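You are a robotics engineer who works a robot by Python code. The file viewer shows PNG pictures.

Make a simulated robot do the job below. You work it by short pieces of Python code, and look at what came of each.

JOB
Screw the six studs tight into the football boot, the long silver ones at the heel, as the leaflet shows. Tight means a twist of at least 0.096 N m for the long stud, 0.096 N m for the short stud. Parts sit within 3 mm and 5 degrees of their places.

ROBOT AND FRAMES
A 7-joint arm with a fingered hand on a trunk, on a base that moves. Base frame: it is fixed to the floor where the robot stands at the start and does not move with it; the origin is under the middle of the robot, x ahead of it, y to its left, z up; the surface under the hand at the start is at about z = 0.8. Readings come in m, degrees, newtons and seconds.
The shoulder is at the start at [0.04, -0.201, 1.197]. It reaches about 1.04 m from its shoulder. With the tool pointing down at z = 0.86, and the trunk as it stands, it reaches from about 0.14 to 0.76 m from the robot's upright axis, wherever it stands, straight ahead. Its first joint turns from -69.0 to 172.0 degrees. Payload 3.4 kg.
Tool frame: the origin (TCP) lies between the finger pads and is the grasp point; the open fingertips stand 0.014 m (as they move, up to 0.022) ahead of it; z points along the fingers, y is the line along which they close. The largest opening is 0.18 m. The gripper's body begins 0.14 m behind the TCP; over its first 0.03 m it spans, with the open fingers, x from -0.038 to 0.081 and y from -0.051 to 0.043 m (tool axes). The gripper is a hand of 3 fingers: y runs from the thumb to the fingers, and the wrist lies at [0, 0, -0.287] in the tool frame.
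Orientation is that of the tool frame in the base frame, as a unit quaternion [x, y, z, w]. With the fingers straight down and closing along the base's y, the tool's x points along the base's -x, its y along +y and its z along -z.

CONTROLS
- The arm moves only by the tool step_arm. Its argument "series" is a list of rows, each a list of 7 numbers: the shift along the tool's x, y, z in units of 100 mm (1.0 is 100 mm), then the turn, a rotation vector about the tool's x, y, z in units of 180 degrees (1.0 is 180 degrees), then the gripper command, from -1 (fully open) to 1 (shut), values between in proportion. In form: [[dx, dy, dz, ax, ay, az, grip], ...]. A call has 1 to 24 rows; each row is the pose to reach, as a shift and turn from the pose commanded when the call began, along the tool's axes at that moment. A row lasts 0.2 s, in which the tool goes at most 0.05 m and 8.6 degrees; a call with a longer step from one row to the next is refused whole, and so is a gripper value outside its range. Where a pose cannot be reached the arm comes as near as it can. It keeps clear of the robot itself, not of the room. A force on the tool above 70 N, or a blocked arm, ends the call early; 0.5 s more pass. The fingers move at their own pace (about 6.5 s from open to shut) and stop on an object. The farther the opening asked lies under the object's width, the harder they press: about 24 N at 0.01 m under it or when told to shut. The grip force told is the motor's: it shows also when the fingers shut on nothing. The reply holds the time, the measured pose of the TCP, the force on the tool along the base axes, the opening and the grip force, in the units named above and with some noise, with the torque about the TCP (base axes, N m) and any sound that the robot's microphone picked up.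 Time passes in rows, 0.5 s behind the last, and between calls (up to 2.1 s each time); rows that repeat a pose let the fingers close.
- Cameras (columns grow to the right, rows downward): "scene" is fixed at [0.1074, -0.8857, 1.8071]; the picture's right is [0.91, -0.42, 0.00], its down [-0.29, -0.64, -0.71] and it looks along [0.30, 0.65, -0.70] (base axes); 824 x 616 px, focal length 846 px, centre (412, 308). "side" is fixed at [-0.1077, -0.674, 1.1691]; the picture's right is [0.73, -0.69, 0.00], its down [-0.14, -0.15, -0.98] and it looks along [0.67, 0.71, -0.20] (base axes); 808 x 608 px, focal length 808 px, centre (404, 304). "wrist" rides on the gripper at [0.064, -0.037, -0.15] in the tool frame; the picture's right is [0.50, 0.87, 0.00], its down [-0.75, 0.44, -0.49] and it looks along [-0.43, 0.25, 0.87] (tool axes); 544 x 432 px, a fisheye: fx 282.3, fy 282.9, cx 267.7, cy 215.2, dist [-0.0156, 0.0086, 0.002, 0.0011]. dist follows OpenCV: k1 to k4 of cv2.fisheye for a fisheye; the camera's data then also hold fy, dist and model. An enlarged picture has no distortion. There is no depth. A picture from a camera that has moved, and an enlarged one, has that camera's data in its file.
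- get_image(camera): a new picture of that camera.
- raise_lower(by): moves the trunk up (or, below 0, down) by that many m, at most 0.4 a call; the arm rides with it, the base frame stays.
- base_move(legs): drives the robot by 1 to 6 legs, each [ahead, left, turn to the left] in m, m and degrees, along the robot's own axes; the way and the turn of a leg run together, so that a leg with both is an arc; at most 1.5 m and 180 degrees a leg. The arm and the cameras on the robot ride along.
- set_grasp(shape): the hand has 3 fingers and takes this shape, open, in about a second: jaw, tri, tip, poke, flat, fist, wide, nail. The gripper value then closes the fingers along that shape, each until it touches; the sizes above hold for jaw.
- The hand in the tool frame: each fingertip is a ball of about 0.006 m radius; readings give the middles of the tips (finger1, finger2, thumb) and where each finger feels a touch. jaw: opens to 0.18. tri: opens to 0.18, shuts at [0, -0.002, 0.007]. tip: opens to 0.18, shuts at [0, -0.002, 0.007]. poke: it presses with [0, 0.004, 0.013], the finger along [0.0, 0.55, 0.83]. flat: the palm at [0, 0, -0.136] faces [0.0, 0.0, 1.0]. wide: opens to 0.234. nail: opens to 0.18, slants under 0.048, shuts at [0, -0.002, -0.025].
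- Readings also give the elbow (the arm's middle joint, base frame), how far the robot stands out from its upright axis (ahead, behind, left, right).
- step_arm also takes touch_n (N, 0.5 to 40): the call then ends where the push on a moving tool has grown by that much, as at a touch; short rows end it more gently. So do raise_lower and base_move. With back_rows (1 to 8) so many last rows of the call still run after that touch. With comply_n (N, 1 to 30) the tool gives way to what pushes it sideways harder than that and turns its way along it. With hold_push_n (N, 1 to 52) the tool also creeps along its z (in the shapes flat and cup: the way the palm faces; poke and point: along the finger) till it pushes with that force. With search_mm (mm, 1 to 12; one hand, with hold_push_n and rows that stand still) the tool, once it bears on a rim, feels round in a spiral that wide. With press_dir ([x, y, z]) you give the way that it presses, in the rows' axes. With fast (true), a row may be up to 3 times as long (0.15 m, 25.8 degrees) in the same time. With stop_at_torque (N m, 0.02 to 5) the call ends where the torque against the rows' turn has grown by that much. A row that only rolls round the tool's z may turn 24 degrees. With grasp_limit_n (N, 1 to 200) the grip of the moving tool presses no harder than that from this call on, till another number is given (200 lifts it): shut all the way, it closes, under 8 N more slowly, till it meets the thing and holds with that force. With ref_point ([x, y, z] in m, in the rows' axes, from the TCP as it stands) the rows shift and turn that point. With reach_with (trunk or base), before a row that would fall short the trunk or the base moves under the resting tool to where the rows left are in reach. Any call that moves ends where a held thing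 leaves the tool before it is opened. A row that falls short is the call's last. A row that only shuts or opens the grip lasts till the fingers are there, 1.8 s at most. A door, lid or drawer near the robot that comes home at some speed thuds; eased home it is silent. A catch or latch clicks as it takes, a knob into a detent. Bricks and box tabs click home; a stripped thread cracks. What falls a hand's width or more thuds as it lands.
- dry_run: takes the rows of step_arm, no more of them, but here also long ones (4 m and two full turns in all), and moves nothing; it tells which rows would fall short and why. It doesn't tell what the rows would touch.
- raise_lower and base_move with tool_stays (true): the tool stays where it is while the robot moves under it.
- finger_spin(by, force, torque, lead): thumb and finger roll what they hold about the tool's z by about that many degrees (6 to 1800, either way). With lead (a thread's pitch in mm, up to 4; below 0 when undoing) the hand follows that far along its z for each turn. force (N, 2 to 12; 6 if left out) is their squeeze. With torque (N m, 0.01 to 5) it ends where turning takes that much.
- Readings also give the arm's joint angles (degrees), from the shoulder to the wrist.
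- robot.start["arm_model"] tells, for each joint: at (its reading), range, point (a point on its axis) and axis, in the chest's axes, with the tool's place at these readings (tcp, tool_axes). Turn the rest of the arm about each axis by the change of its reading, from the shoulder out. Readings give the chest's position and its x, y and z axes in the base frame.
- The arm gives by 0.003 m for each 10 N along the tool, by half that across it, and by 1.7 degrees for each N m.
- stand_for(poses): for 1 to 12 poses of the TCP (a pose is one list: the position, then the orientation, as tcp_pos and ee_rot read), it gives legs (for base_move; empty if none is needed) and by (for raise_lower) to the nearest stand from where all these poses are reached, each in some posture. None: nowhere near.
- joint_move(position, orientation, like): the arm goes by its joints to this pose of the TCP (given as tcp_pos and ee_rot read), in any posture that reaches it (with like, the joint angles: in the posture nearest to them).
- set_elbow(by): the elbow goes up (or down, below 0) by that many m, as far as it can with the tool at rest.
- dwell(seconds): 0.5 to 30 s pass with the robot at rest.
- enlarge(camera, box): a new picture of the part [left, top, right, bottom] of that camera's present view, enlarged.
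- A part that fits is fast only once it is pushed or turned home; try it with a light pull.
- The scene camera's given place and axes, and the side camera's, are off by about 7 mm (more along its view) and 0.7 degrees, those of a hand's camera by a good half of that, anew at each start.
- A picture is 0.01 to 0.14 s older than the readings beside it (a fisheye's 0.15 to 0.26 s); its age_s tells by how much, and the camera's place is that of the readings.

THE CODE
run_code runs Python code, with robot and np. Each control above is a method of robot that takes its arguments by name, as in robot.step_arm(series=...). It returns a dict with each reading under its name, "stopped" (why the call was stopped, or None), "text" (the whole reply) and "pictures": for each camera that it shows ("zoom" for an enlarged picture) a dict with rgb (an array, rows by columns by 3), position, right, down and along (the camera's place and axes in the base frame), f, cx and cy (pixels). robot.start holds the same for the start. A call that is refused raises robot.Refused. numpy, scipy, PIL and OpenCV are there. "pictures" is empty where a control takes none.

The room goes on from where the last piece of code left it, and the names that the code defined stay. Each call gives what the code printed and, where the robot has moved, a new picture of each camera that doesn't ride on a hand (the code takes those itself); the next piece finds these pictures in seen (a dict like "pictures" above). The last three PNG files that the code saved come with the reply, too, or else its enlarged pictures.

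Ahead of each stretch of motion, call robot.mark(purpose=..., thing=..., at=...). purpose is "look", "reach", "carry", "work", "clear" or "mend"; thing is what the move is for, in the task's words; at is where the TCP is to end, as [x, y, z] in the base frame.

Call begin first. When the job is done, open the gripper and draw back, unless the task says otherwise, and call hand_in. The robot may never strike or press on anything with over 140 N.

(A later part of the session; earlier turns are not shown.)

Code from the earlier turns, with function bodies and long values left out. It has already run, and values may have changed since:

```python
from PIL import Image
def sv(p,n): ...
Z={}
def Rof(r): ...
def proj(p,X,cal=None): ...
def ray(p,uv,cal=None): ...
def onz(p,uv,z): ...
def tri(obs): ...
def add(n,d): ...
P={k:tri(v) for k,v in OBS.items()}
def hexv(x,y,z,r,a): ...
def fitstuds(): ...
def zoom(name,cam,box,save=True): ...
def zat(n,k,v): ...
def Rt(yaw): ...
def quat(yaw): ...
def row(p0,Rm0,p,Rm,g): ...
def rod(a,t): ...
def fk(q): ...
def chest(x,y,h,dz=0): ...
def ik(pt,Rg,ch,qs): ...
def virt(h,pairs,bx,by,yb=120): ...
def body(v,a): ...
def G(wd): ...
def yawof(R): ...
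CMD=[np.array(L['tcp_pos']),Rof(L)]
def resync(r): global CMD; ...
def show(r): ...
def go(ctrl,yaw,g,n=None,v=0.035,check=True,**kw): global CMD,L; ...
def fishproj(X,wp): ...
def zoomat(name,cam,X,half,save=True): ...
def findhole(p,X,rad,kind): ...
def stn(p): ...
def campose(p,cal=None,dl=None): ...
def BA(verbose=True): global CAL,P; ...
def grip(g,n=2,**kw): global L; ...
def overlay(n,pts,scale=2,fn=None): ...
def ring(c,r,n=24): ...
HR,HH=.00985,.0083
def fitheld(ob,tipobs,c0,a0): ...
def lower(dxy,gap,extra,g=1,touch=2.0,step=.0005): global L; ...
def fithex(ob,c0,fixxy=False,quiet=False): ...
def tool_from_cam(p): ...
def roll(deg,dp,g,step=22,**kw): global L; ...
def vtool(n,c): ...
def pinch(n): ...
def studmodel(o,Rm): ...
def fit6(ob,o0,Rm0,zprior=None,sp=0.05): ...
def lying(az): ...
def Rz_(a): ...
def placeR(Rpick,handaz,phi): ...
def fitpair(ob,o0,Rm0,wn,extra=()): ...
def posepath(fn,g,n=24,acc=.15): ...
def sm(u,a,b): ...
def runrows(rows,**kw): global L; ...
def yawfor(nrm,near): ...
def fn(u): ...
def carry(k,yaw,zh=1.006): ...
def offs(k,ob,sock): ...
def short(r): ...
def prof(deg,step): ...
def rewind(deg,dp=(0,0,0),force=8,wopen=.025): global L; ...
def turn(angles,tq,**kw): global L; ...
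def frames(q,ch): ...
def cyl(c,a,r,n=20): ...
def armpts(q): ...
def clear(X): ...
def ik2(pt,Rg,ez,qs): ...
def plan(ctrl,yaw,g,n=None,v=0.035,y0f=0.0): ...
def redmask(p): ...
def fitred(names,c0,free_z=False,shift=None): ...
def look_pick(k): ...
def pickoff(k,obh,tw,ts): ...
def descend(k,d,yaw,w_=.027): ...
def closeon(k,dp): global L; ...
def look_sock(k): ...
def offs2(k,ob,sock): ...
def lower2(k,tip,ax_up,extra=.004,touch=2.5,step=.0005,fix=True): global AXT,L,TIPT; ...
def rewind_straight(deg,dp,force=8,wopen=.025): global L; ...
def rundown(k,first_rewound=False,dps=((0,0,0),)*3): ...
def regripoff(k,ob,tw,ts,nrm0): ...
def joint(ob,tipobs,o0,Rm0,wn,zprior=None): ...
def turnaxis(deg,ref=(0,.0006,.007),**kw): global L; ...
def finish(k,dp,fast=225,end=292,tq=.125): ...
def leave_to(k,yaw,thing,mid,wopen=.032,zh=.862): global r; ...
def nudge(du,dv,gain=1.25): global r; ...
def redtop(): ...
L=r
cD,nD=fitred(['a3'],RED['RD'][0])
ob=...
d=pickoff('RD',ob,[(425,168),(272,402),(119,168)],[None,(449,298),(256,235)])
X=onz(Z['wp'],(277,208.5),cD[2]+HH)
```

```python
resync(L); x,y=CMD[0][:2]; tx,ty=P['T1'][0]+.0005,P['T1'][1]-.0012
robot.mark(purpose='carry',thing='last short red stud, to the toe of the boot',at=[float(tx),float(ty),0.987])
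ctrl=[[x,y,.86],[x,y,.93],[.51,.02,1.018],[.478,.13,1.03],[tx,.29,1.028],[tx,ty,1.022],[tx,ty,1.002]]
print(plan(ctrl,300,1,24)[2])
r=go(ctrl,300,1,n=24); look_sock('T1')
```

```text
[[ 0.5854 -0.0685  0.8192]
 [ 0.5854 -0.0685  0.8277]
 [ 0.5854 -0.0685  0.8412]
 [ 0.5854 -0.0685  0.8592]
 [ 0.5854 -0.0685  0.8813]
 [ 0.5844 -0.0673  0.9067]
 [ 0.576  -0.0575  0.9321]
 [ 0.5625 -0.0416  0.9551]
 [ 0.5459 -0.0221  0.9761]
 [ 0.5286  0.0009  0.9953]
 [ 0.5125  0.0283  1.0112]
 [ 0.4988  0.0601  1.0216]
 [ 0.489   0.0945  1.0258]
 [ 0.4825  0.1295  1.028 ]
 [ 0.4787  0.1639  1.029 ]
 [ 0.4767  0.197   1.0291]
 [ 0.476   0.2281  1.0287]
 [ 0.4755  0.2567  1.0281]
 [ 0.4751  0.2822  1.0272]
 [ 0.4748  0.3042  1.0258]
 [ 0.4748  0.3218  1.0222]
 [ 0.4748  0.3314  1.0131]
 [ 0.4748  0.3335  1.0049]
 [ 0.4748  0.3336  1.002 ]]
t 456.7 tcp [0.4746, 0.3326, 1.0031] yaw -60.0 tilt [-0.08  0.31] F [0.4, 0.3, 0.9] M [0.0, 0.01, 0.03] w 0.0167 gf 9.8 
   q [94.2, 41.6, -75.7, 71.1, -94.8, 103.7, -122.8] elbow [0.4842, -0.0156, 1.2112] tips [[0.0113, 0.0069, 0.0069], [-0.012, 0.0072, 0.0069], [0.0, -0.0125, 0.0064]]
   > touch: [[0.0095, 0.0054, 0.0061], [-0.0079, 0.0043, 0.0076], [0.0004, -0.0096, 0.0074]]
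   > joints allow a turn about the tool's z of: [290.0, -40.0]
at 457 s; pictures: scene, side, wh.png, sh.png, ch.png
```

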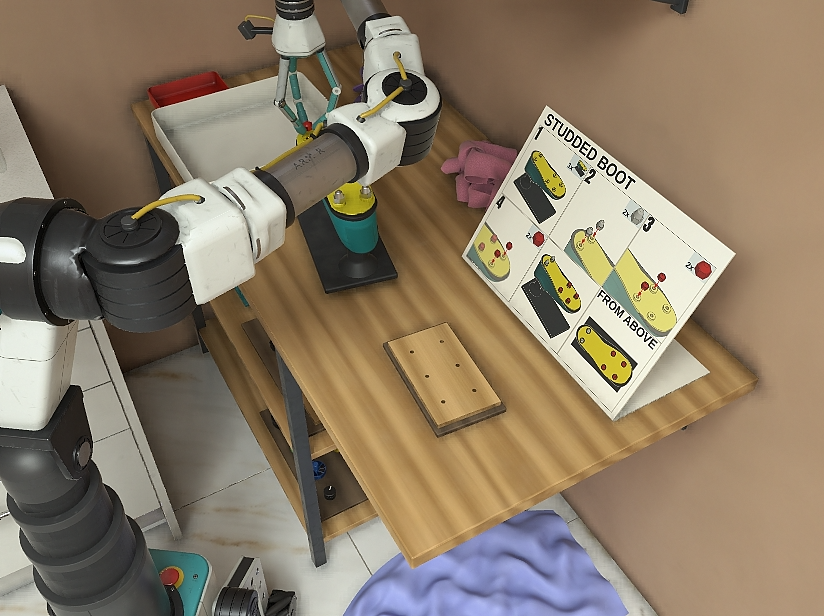

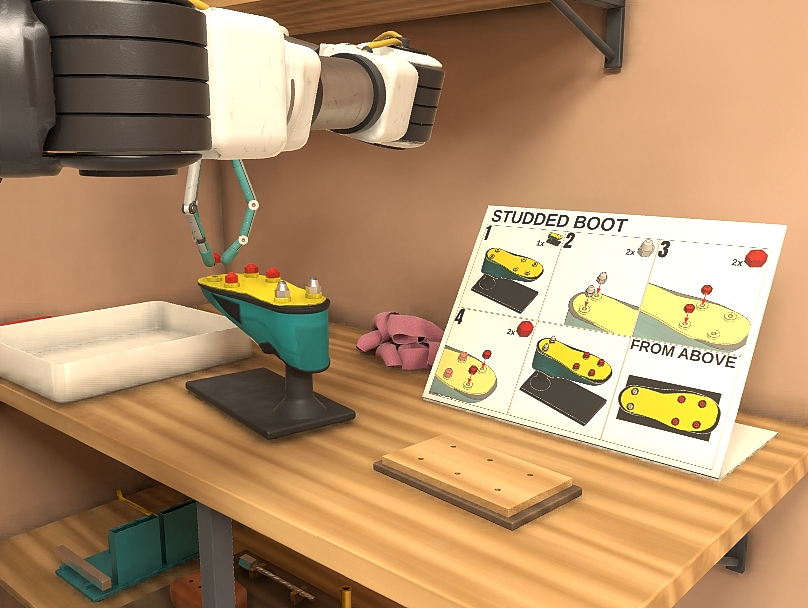

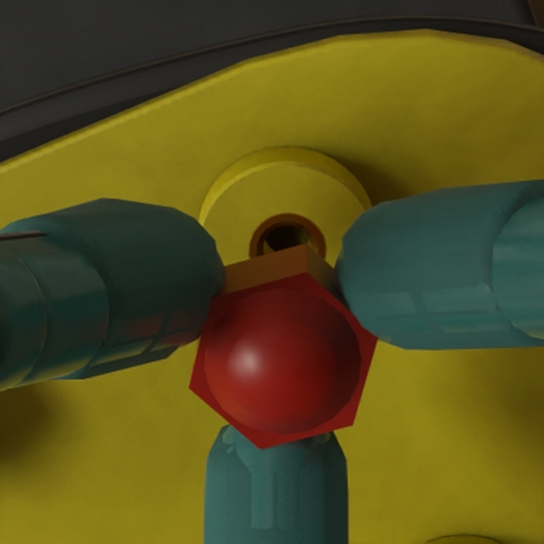

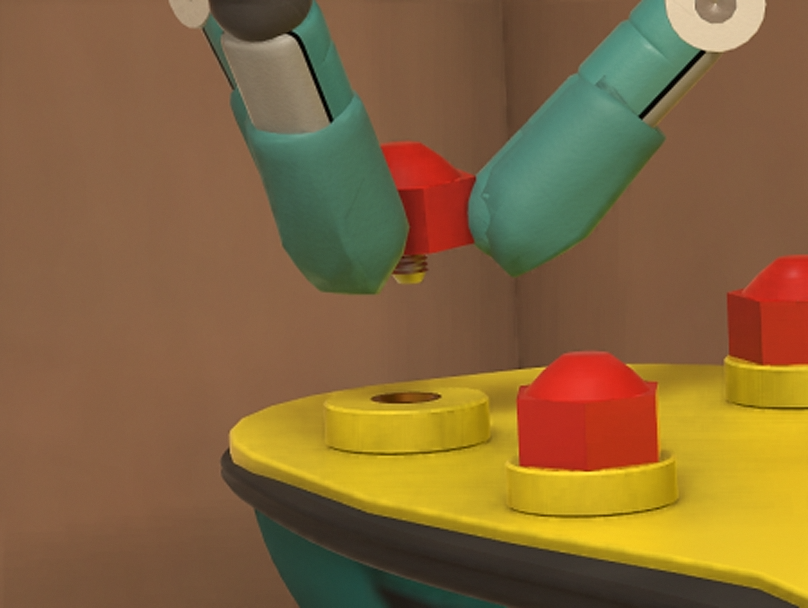

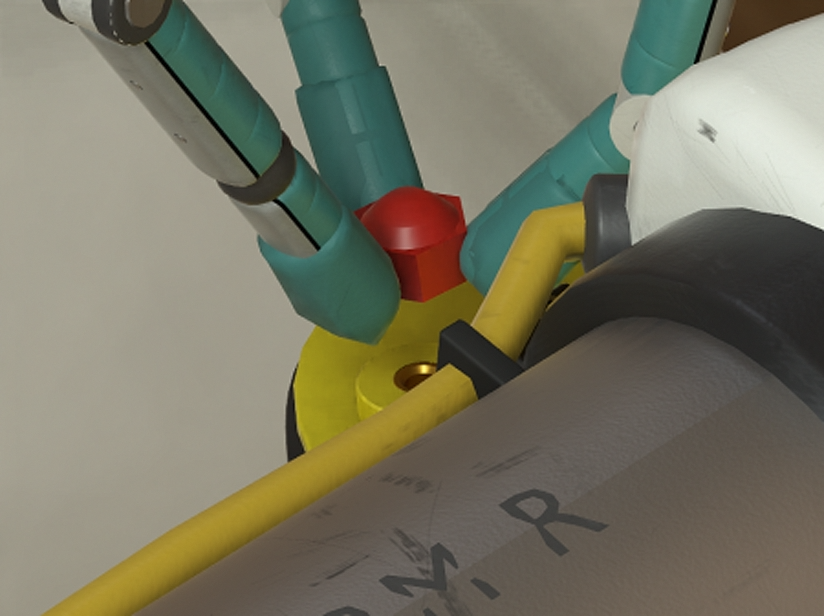

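```python
ob=[('wh','t',[(211,299),(307,272),(378,338),(353,425),(262,449),(189,387)]),('wh','b',[(306,244)]),('sh','t',[(424,189),(475,177)]),('sh','b',[(428,253)]),('sh','tip',[(410,281)]),('ch','t',[(355,211),(460,196),(467,229),(417,252)]),('ch','b',[(421,303)])]
tip,axs_=offs2('T1',ob,(287.5,249))
```

```text
rms 1.080796827356367 station [-2.2194  2.2433  1.1497]
tilt [-1.4001  0.8574] tip-socket [ 0.8592 -1.0646 15.5279] tip-tcp [  0.5127   1.1461 -14.5772] [405.4946 397.9958] [421.29   376.1231]
at 457 s; pictures: none, as the robot has not moved
```

```python
r=lower2('T1',tip,axs_,fix=False)
```

```text
t 460.1 tcp [0.473, 0.333, 0.9867] yaw -59.8 tilt [-0.14  0.21] F [0.9, 0.8, 2.4] M [0.02, 0.05, -0.01] w 0.0167 gf 9.8 
   q [92.8, 41.7, -76.0, 71.5, -95.2, 102.2, -122.7] elbow [0.4835, -0.0177, 1.2042] tips [[0.012, 0.0069, 0.0062], [-0.012, 0.0072, 0.0069], [-0.0001, -0.0119, 0.0071]]
   > touch: [[0.009, 0.0053, 0.0058], [-0.0082, 0.0062, 0.0076], [0.0004, -0.0091, 0.0073]]
   > joints allow a turn about the tool's z of: [290.0, -40.0]
   > stopped in row 15: the force on the tool changed by as much as was asked; the commanded pose now lies on the row's line, as far along as the tool got
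at 460 s; pictures: scene, side, wh.png, sh.png
```

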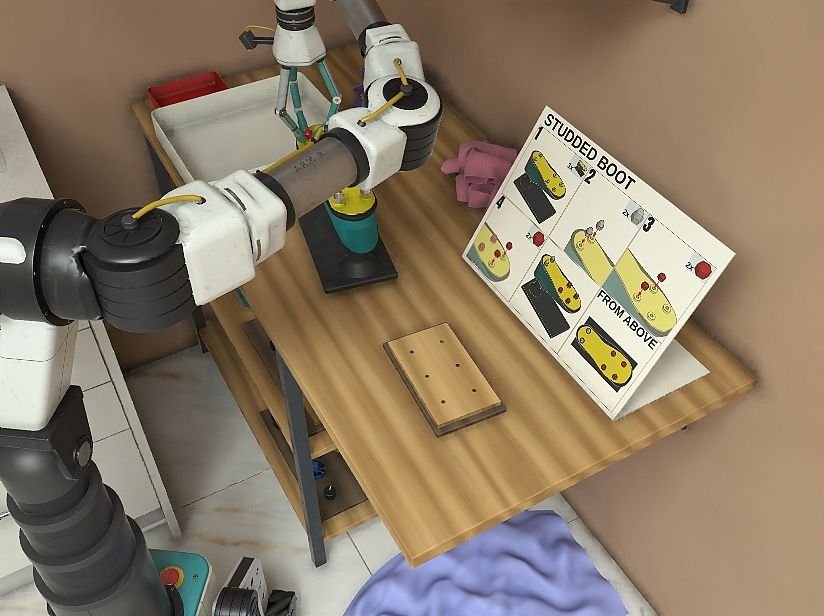

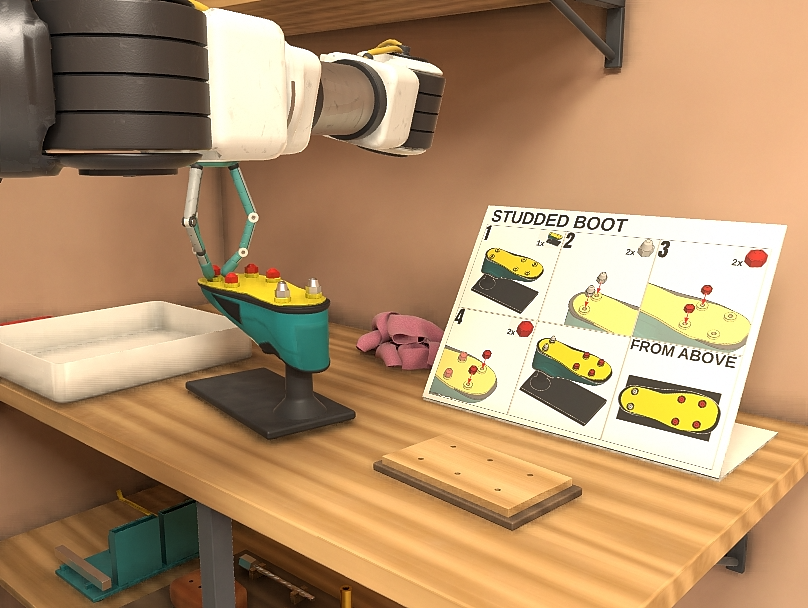

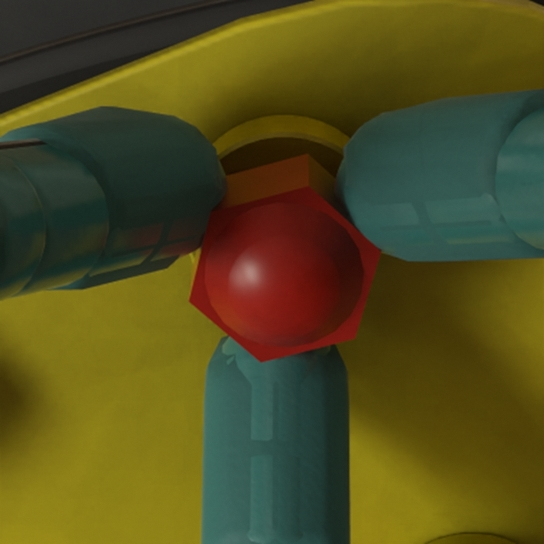

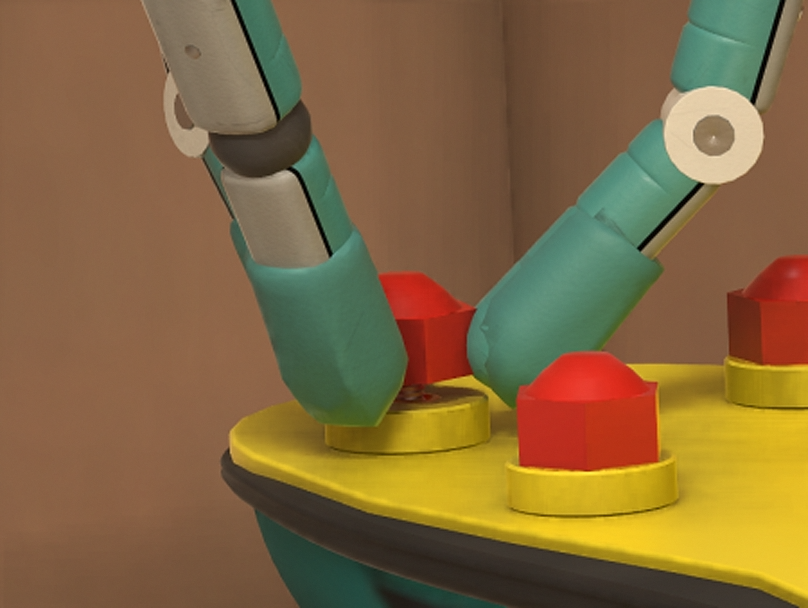

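```python
robot.mark(purpose='work',thing='last short red stud, screwed into the toe of the boot',at=[float(v) for v in L['tcp_pos']])
r=roll(282,[0,0,0],1,step=20,hold_push_n=2,stop_at_torque=0.1,grasp_limit_n=8)
zoom('wh','wrist',[220,150,310,240]); zoomat('sh','side',P['T1']+[0,0,.012],28)
```

```text
t 463.8 tcp [0.4733, 0.3331, 0.9847] yaw 17.8 tilt [ 0.24 -0.08] F [2.8, 0.1, 1.9] M [0.0, -0.03, 0.03] w 0.0159 gf 7.6 
   q [87.4, 40.2, -66.0, 71.7, -101.9, 107.1, 159.0] elbow [0.4808, -0.0096, 1.1764] tips [[0.012, 0.0069, 0.0062], [-0.012, 0.0072, 0.0069], [0.0002, -0.013, 0.0065]]
   > touch: [[0.0087, 0.0048, 0.0058], [-0.0091, 0.005, 0.0072], [0.0007, -0.0093, 0.0075]]
   > joints allow a turn about the tool's z of: [10.0, -330.0]
at 464 s; pictures: scene, side, wh.png, sh.png
```

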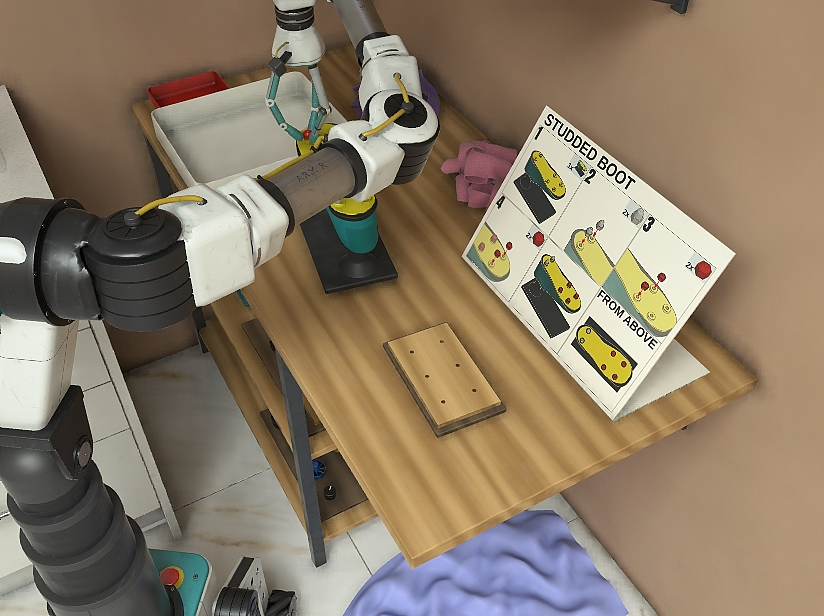

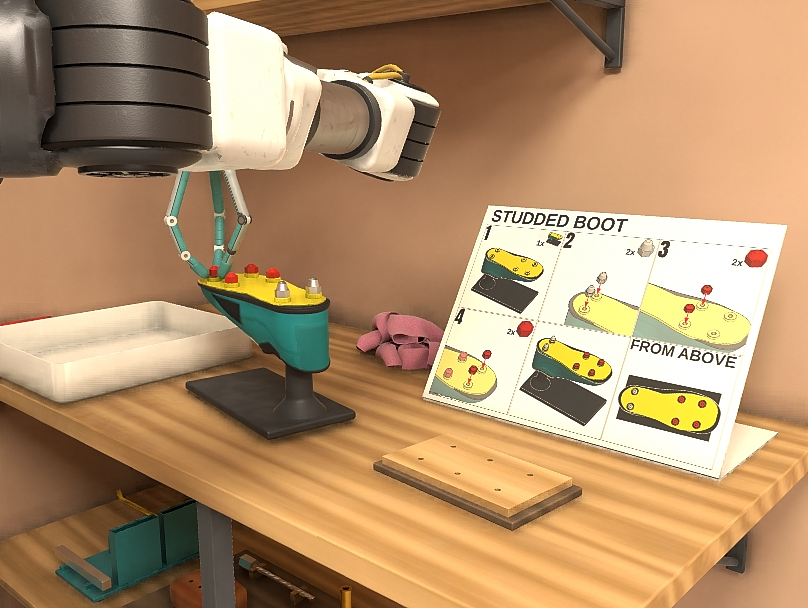

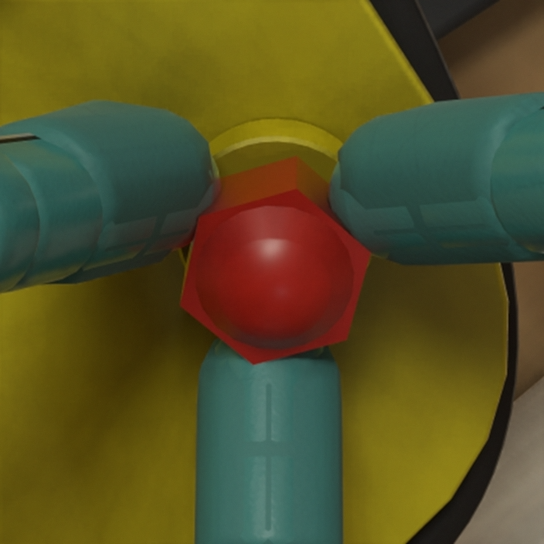

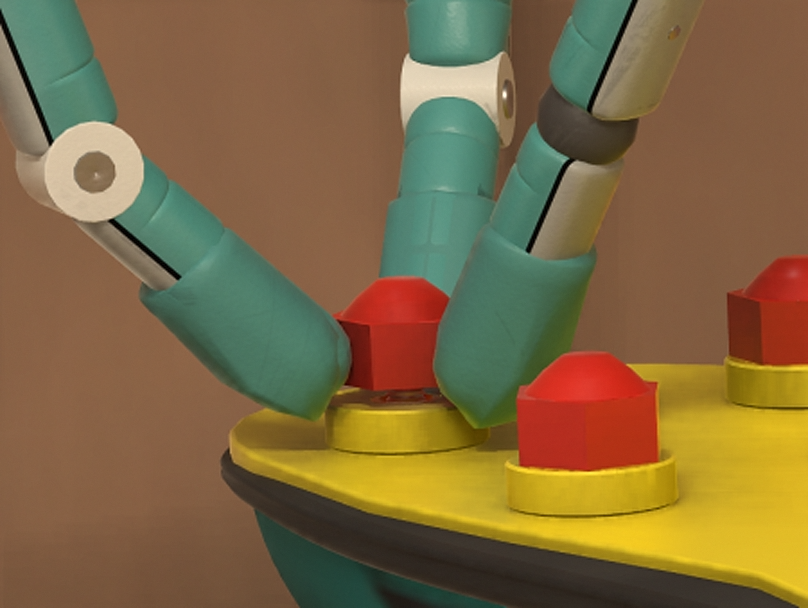

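```python
r=rewind(315,(.0006,0.0002,.0010))
assert not r['stopped'] and .014<r['grip_width']<.02
r=rundown('T1',True)
```

```text
t 469.3 tcp [0.4721, 0.3349, 0.9851] yaw 332.8 F [0.3, -0.5, -0.1] M [0.02, -0.01, 0.02] w 0.0159 gf 6.0 j7 -155.5 el [0.4848, -0.0181, 1.2016] c [-0.3  0.6  6.8] None []
t 472.9 tcp [0.4742, 0.3341, 0.9844] yaw 32.9 F [1.1, 0.4, -0.3] M [0.03, 0.01, 0.03] w 0.0166 gf 7.6 j7 144.3 el [0.4826, -0.0146, 1.1905] c [-0.9 -0.1  6.9] None []
t 477.9 tcp [0.474, 0.3337, 0.9844] yaw 332.9 F [0.6, -0.3, 0.9] M [0.01, 0.01, 0.0] w 0.0168 gf 5.0 j7 -155.6 el [0.4842, -0.0153, 1.2062] c [-0.6  0.1  6.9] None []
t 481.5 tcp [0.4741, 0.3338, 0.984] yaw 32.9 F [1.7, -1.5, -0.8] M [-0.04, 0.0, 0.02] w 0.0164 gf 5.0 j7 144.3 el [0.4851, -0.0156, 1.189] c [-0.1 -0.5  6.8] None []
t 486.6 tcp [0.4743, 0.3343, 0.9839] yaw 332.9 F [-0.3, 0.3, 0.0] M [0.0, -0.01, 0.03] w 0.0167 gf 5.5 j7 -155.7 el [0.4855, -0.0174, 1.203] c [ 0.2 -0.3  7. ] None []
t 490.1 tcp [0.4734, 0.3335, 0.9836] yaw 33.1 F [-0.1, -0.7, -0.1] M [0.02, -0.04, 0.01] w 0.0167 gf 7.3 j7 144.1 el [0.4864, -0.0168, 1.1932] c [ 0.2 -0.6  6.9] None []
at 490 s; pictures: scene, side, seq.png, wh.png, sh.png
```

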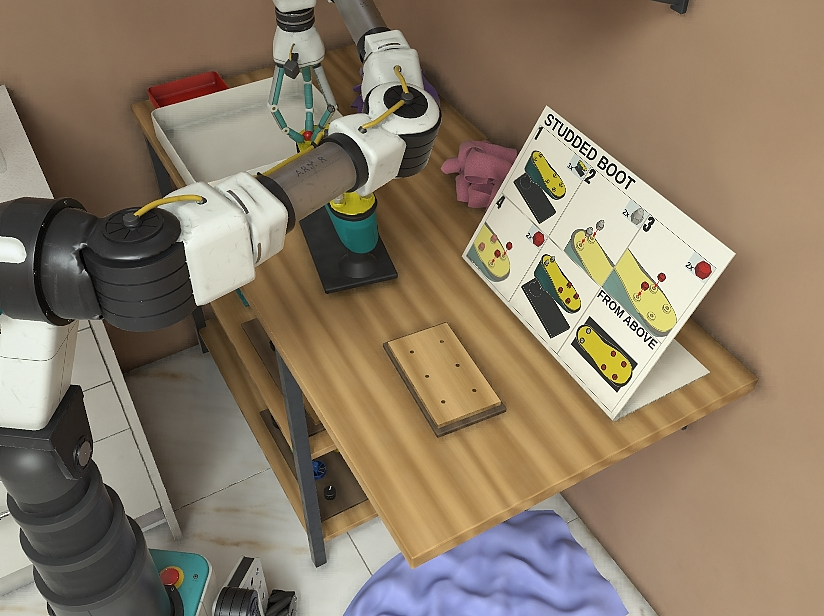

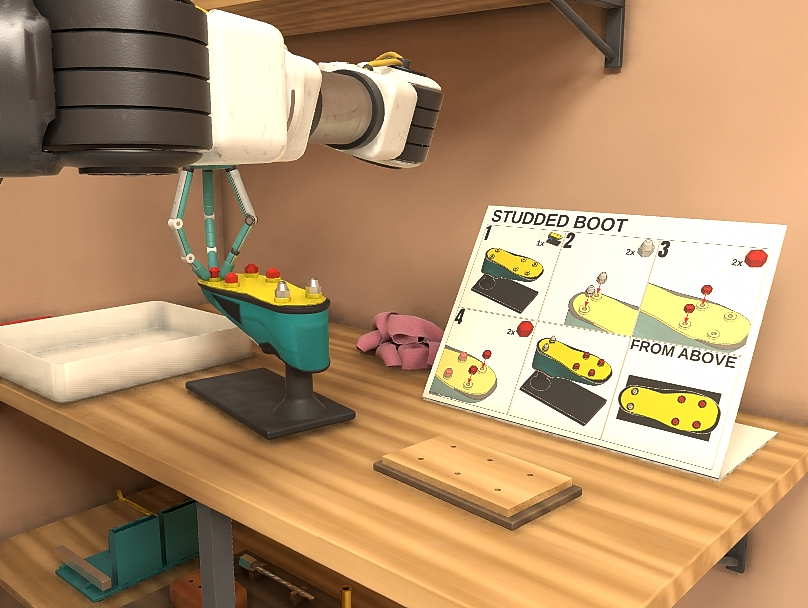

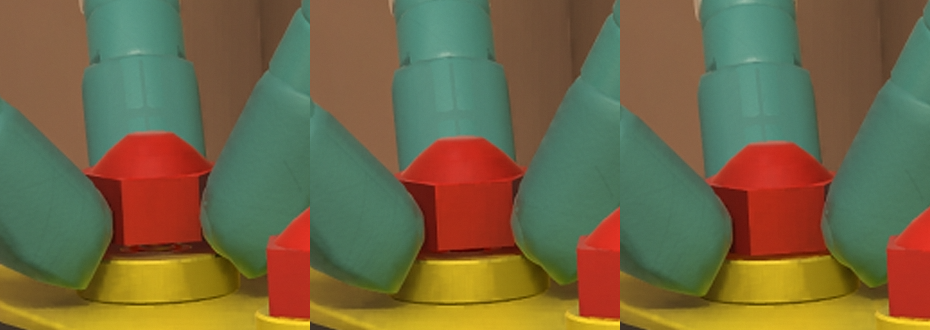

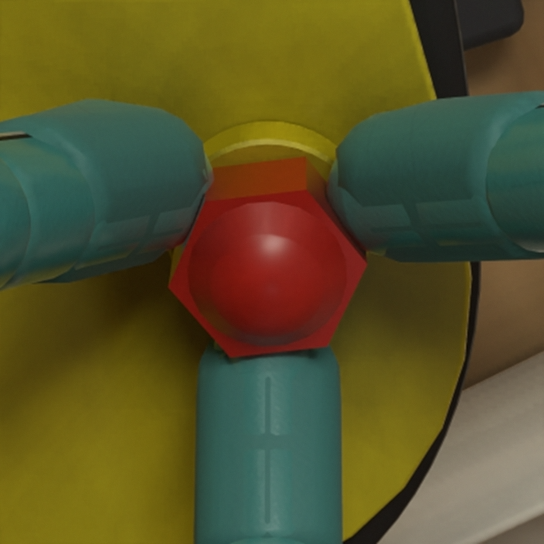

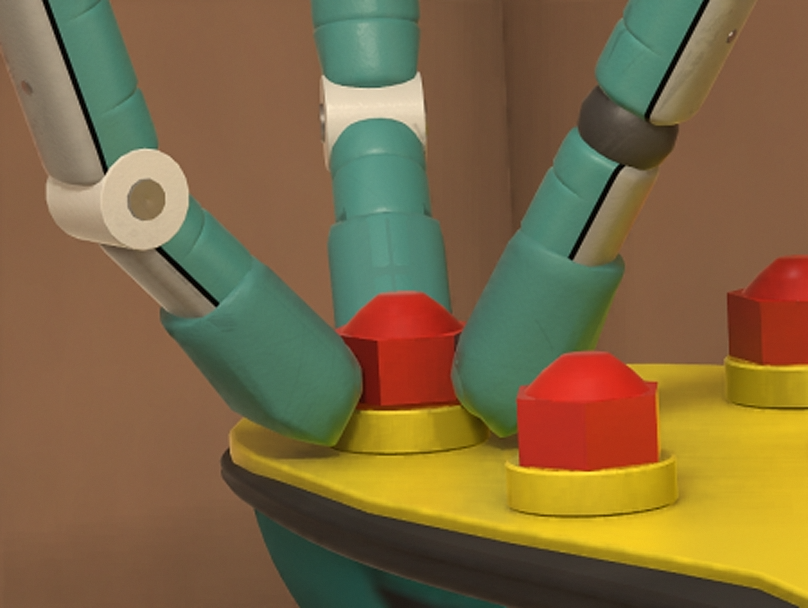

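```python
r=finish('T1',(0.0003,0.0,0.0011),fast=230,end=300,tq=.13)
```

```text
t 495.6 tcp [0.4742, 0.3342, 0.9842] yaw 332.9 F [1.0, -1.2, 0.1] M [-0.01, -0.01, 0.01] w 0.0162 gf 13.2 j7 -155.6 el [0.483, -0.017, 1.2059] c [-0.  -0.   6.7] None []
t 500.3 tcp [0.4745, 0.3339, 0.983] yaw 61.8 F [0.9, -0.4, -0.5] M [-0.01, 0.04, 0.15] w 0.017 gf 18.1 j7 115.2 el [0.4838, -0.0154, 1.1921] c [0.9 0.  6.2] stopped in row 20: the torque grew by the amount asked; the commanded pose is now the measured one []
turned 271.17770389593676
t 500.3 tcp [0.4745, 0.3339, 0.983] yaw 61.8 tilt [0.08 0.31] F [0.9, -0.4, -0.5] M [-0.01, 0.04, 0.15] w 0.017 gf 18.1 
   q [90.0, 41.1, -71.2, 71.5, -98.4, 104.3, 115.2] elbow [0.4838, -0.0154, 1.1921] tips [[0.0122, 0.0051, 0.0065], [-0.0098, 0.0078, 0.0064], [0.0003, -0.0129, 0.0058]]
   > touch: [[0.0087, 0.0041, 0.0076], [-0.0074, 0.0058, 0.0069], [-0.0001, -0.0091, 0.0056]]
   > joints allow a turn about the tool's z of: [60.0, -280.0]
   > stopped in row 20: the torque grew by the amount asked; the commanded pose is now the measured one
at 500 s; pictures: scene, side, wh.png, sh.png
```

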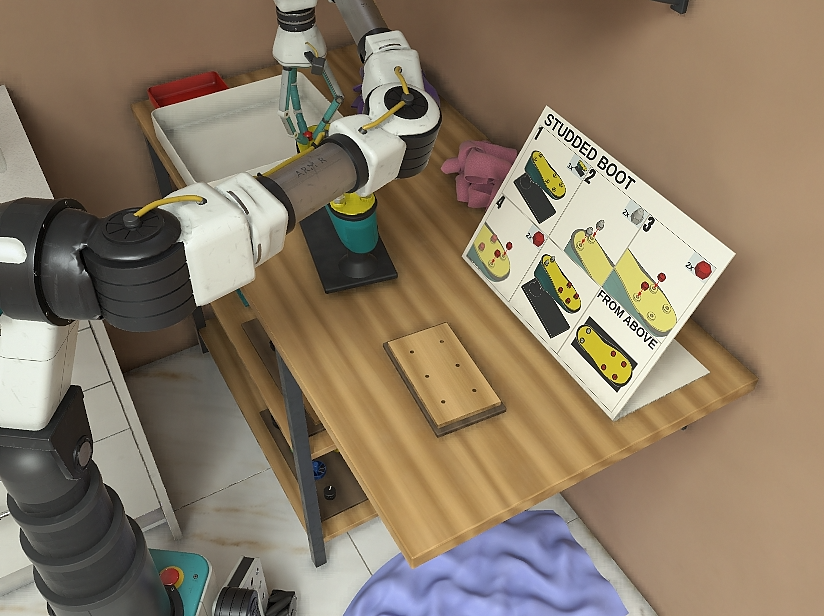

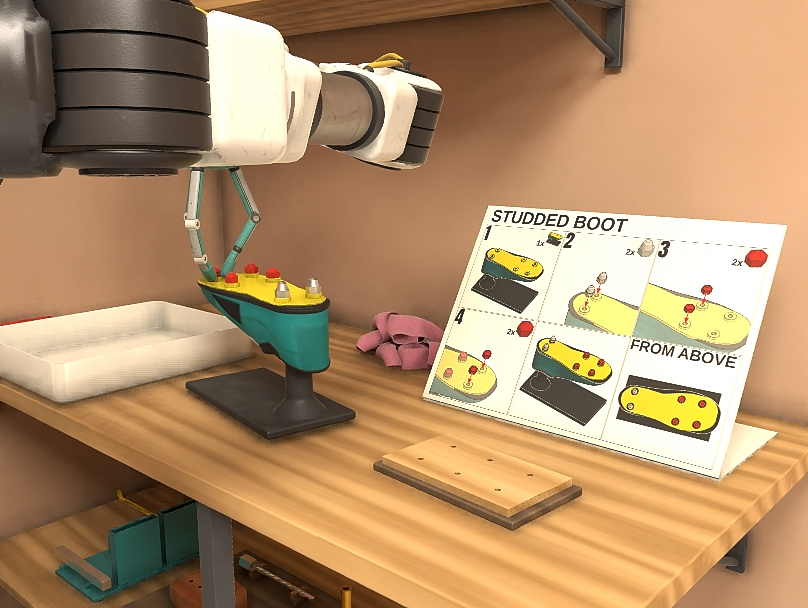

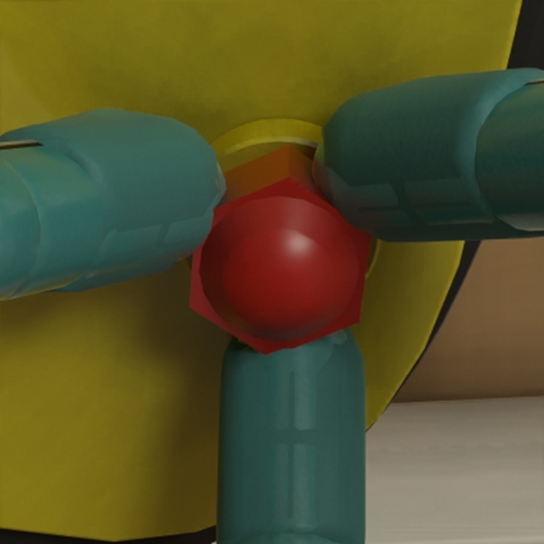

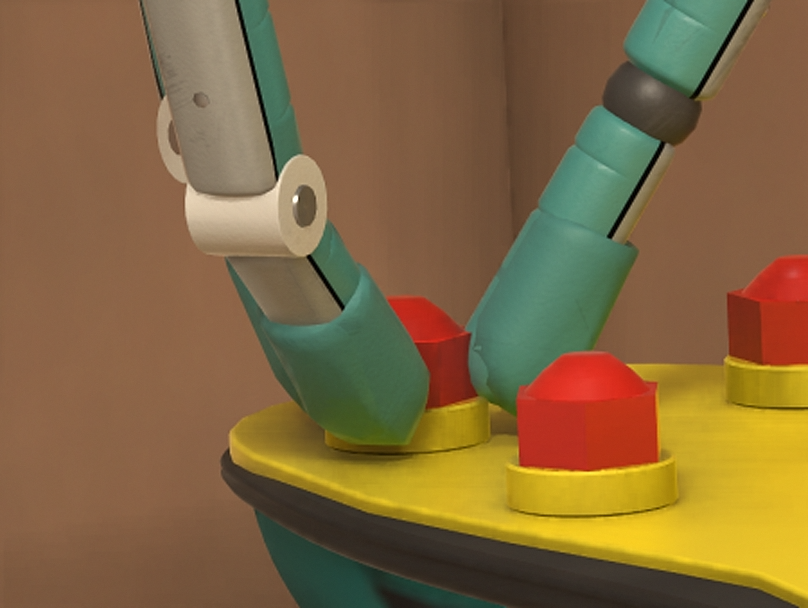

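```python
end=[.37,.28,1.07]
robot.mark(purpose='clear',thing='football boot with its six studs',at=end)
r=grip(G(.027),n=1); resync(L); px,py=CMD[0][:2]
rows,e_,ps=plan([[px,py,.998],[px,py,1.022],[.42,.31,1.05],end],CMD[1],G(.027),14)
rows=[[float(v) for v in rw[:6]]+[G(.027) if i<3 else G(.10)] for i,rw in enumerate(rows)]
t=robot.dry_run(series=rows)['text']; assert t.startswith('every'),t
r=robot.step_arm(series=rows); L=r; resync(r); show(r)
mid_=np.mean([P[k] for k in ('H1','H2','M1','M2','T1','T2')],0)
zoomat('f1','side',np.mean([P[k] for k in ('M1','M2','T1','T2')],0)+[0,0,.005],36); zoomat('f2','side',(P['H1']+P['H2'])/2+[0,0,.005],30); zoomat('f3','wrist',mid_,110)
```

```text
t 501.6 tcp [0.4746, 0.3341, 0.9835] yaw 61.6 tilt [-0.02  0.26] F [0.2, 0.9, -0.6] M [0.03, -0.02, 0.0] w 0.0267 gf 0.2 
   q [90.0, 41.1, -71.2, 71.4, -98.5, 104.3, 115.3] elbow [0.4838, -0.0154, 1.1921] tips [[0.0173, 0.0083, 0.0072], [-0.0176, 0.0095, 0.0078], [-0.0004, -0.0188, 0.0064]]
   > mean force: [0.03, 0.0, -0.53]
   > joints allow a turn about the tool's z of: [60.0, -280.0]
t 504.7 tcp [0.3695, 0.2792, 1.0702] yaw 61.6 tilt [-0.02  0.26] F [0.2, -0.4, -0.1] M [0.0, 0.01, -0.02] w 0.0994 gf 0.1 
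   q [105.3, 44.8, -83.4, 90.6, -81.8, 104.5, 134.0] elbow [0.4866, -0.0433, 1.2666] tips [[0.0479, 0.0287, 0.0077], [-0.0488, 0.0275, 0.0071], [-0.0005, -0.056, 0.0071]]
   > joints allow a turn about the tool's z of: [40.0, -300.0]
at 505 s; pictures: scene, side, f1.png, f2.png, f3.png
```

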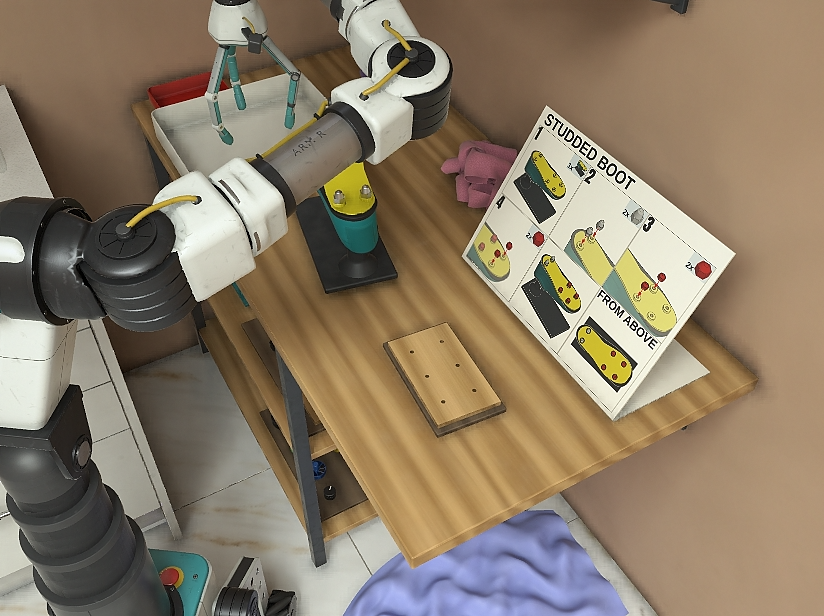

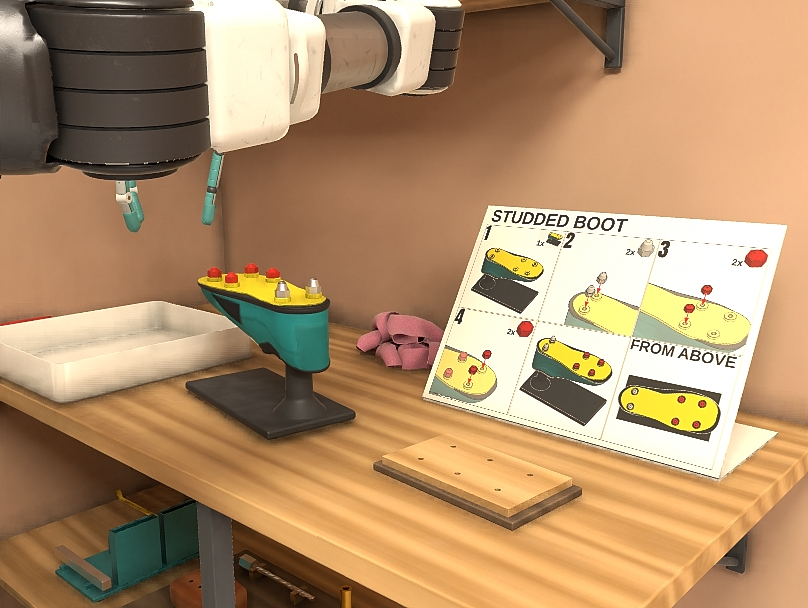

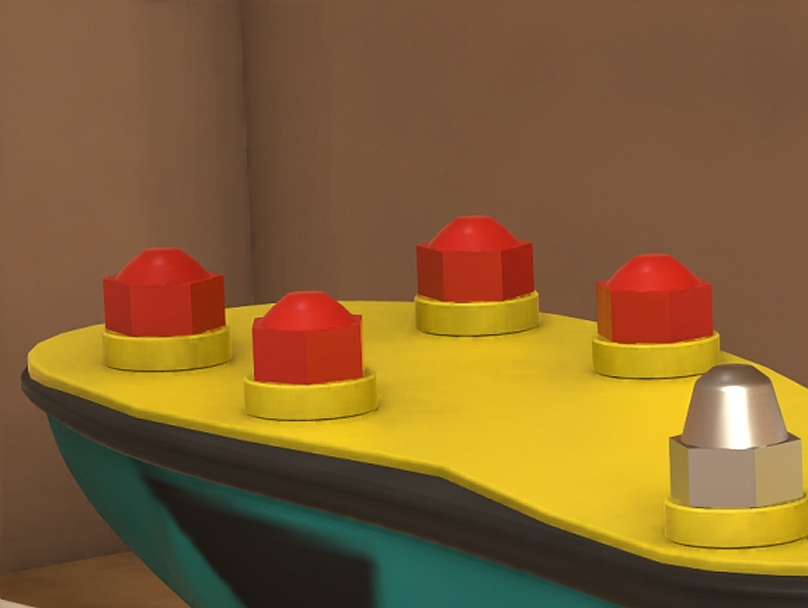

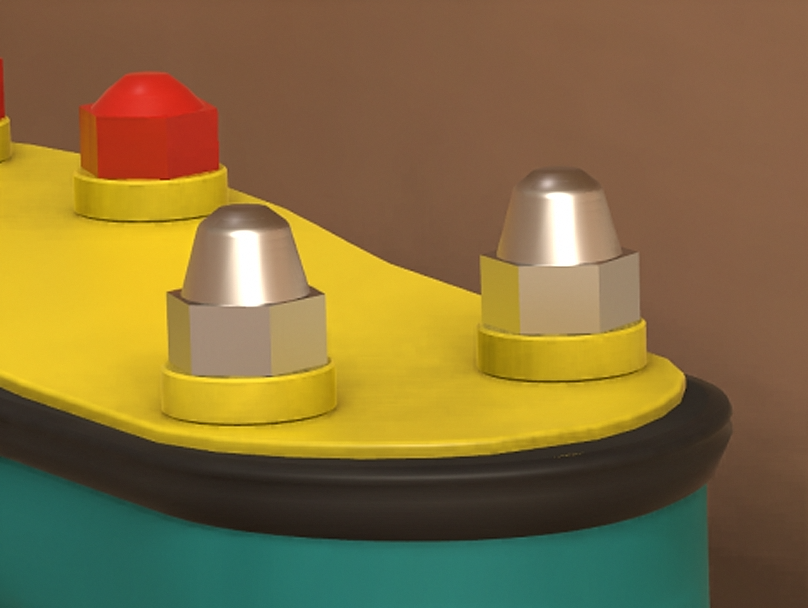

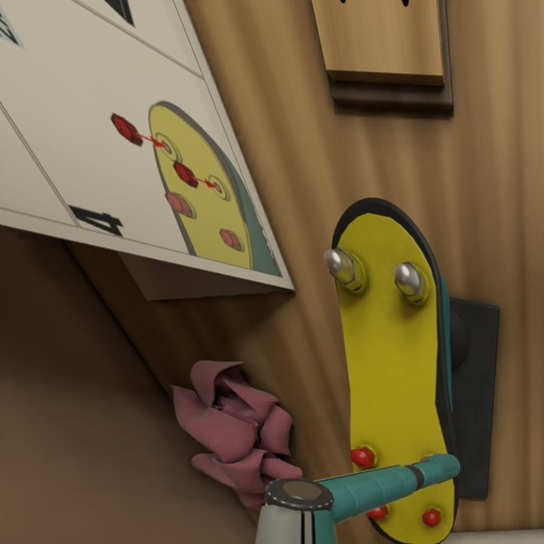

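```python
a=robot.start['pictures']
Image.fromarray(np.hstack([a['scene']['rgb'],seen['scene']['rgb']])).save('cmp1.png')
Image.fromarray(np.hstack([a['side']['rgb'],seen['side']['rgb']])).save('cmp2.png')
p=zoomat('a4','scene',cD+[0,0,.006],24)
```

```text
at 505 s; pictures: cmp1.png, cmp2.png, a4.png
```

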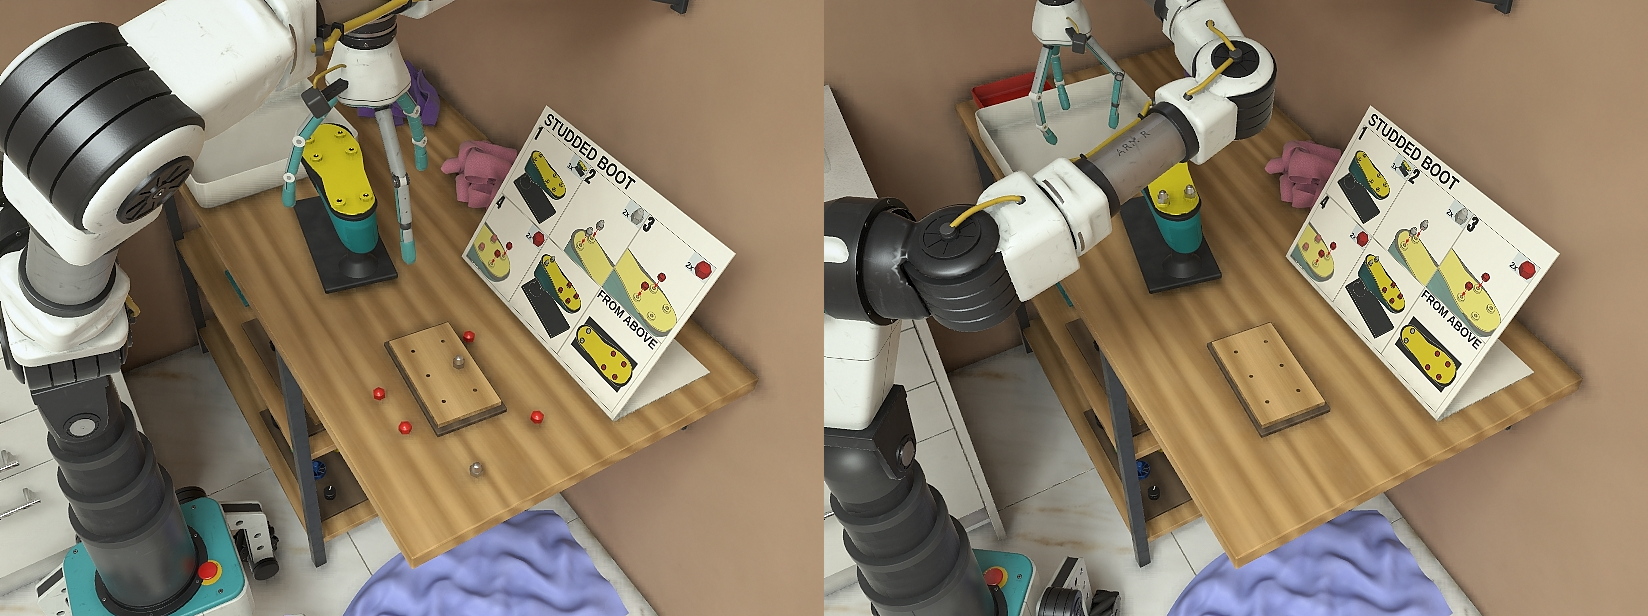

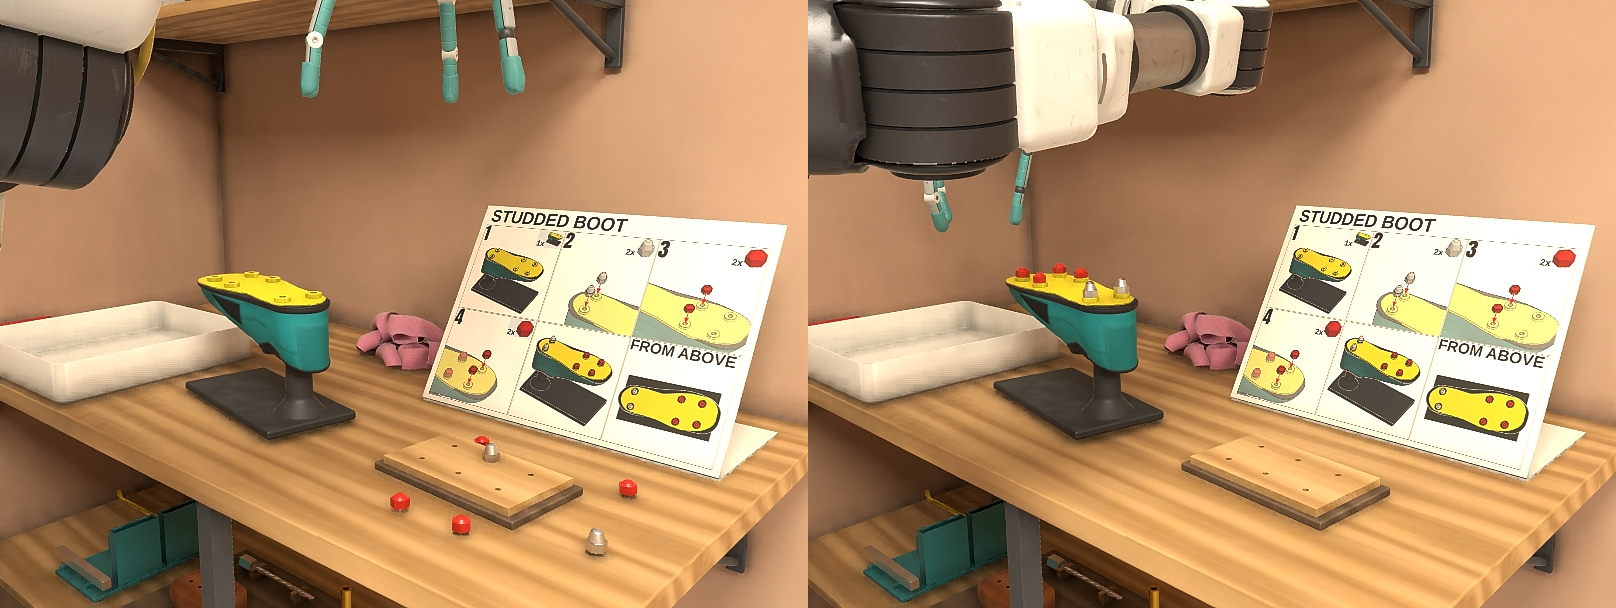

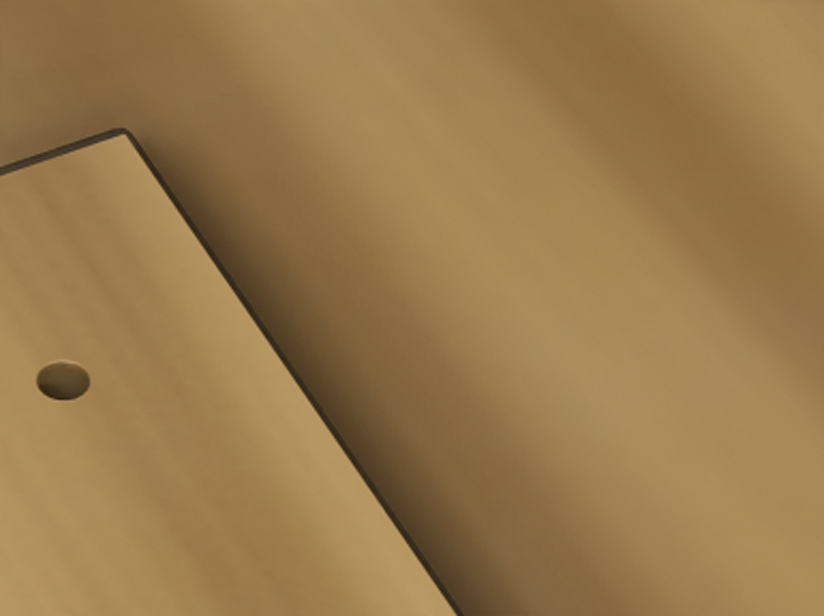

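Request:
hand_in()

```text
Handed in.
```

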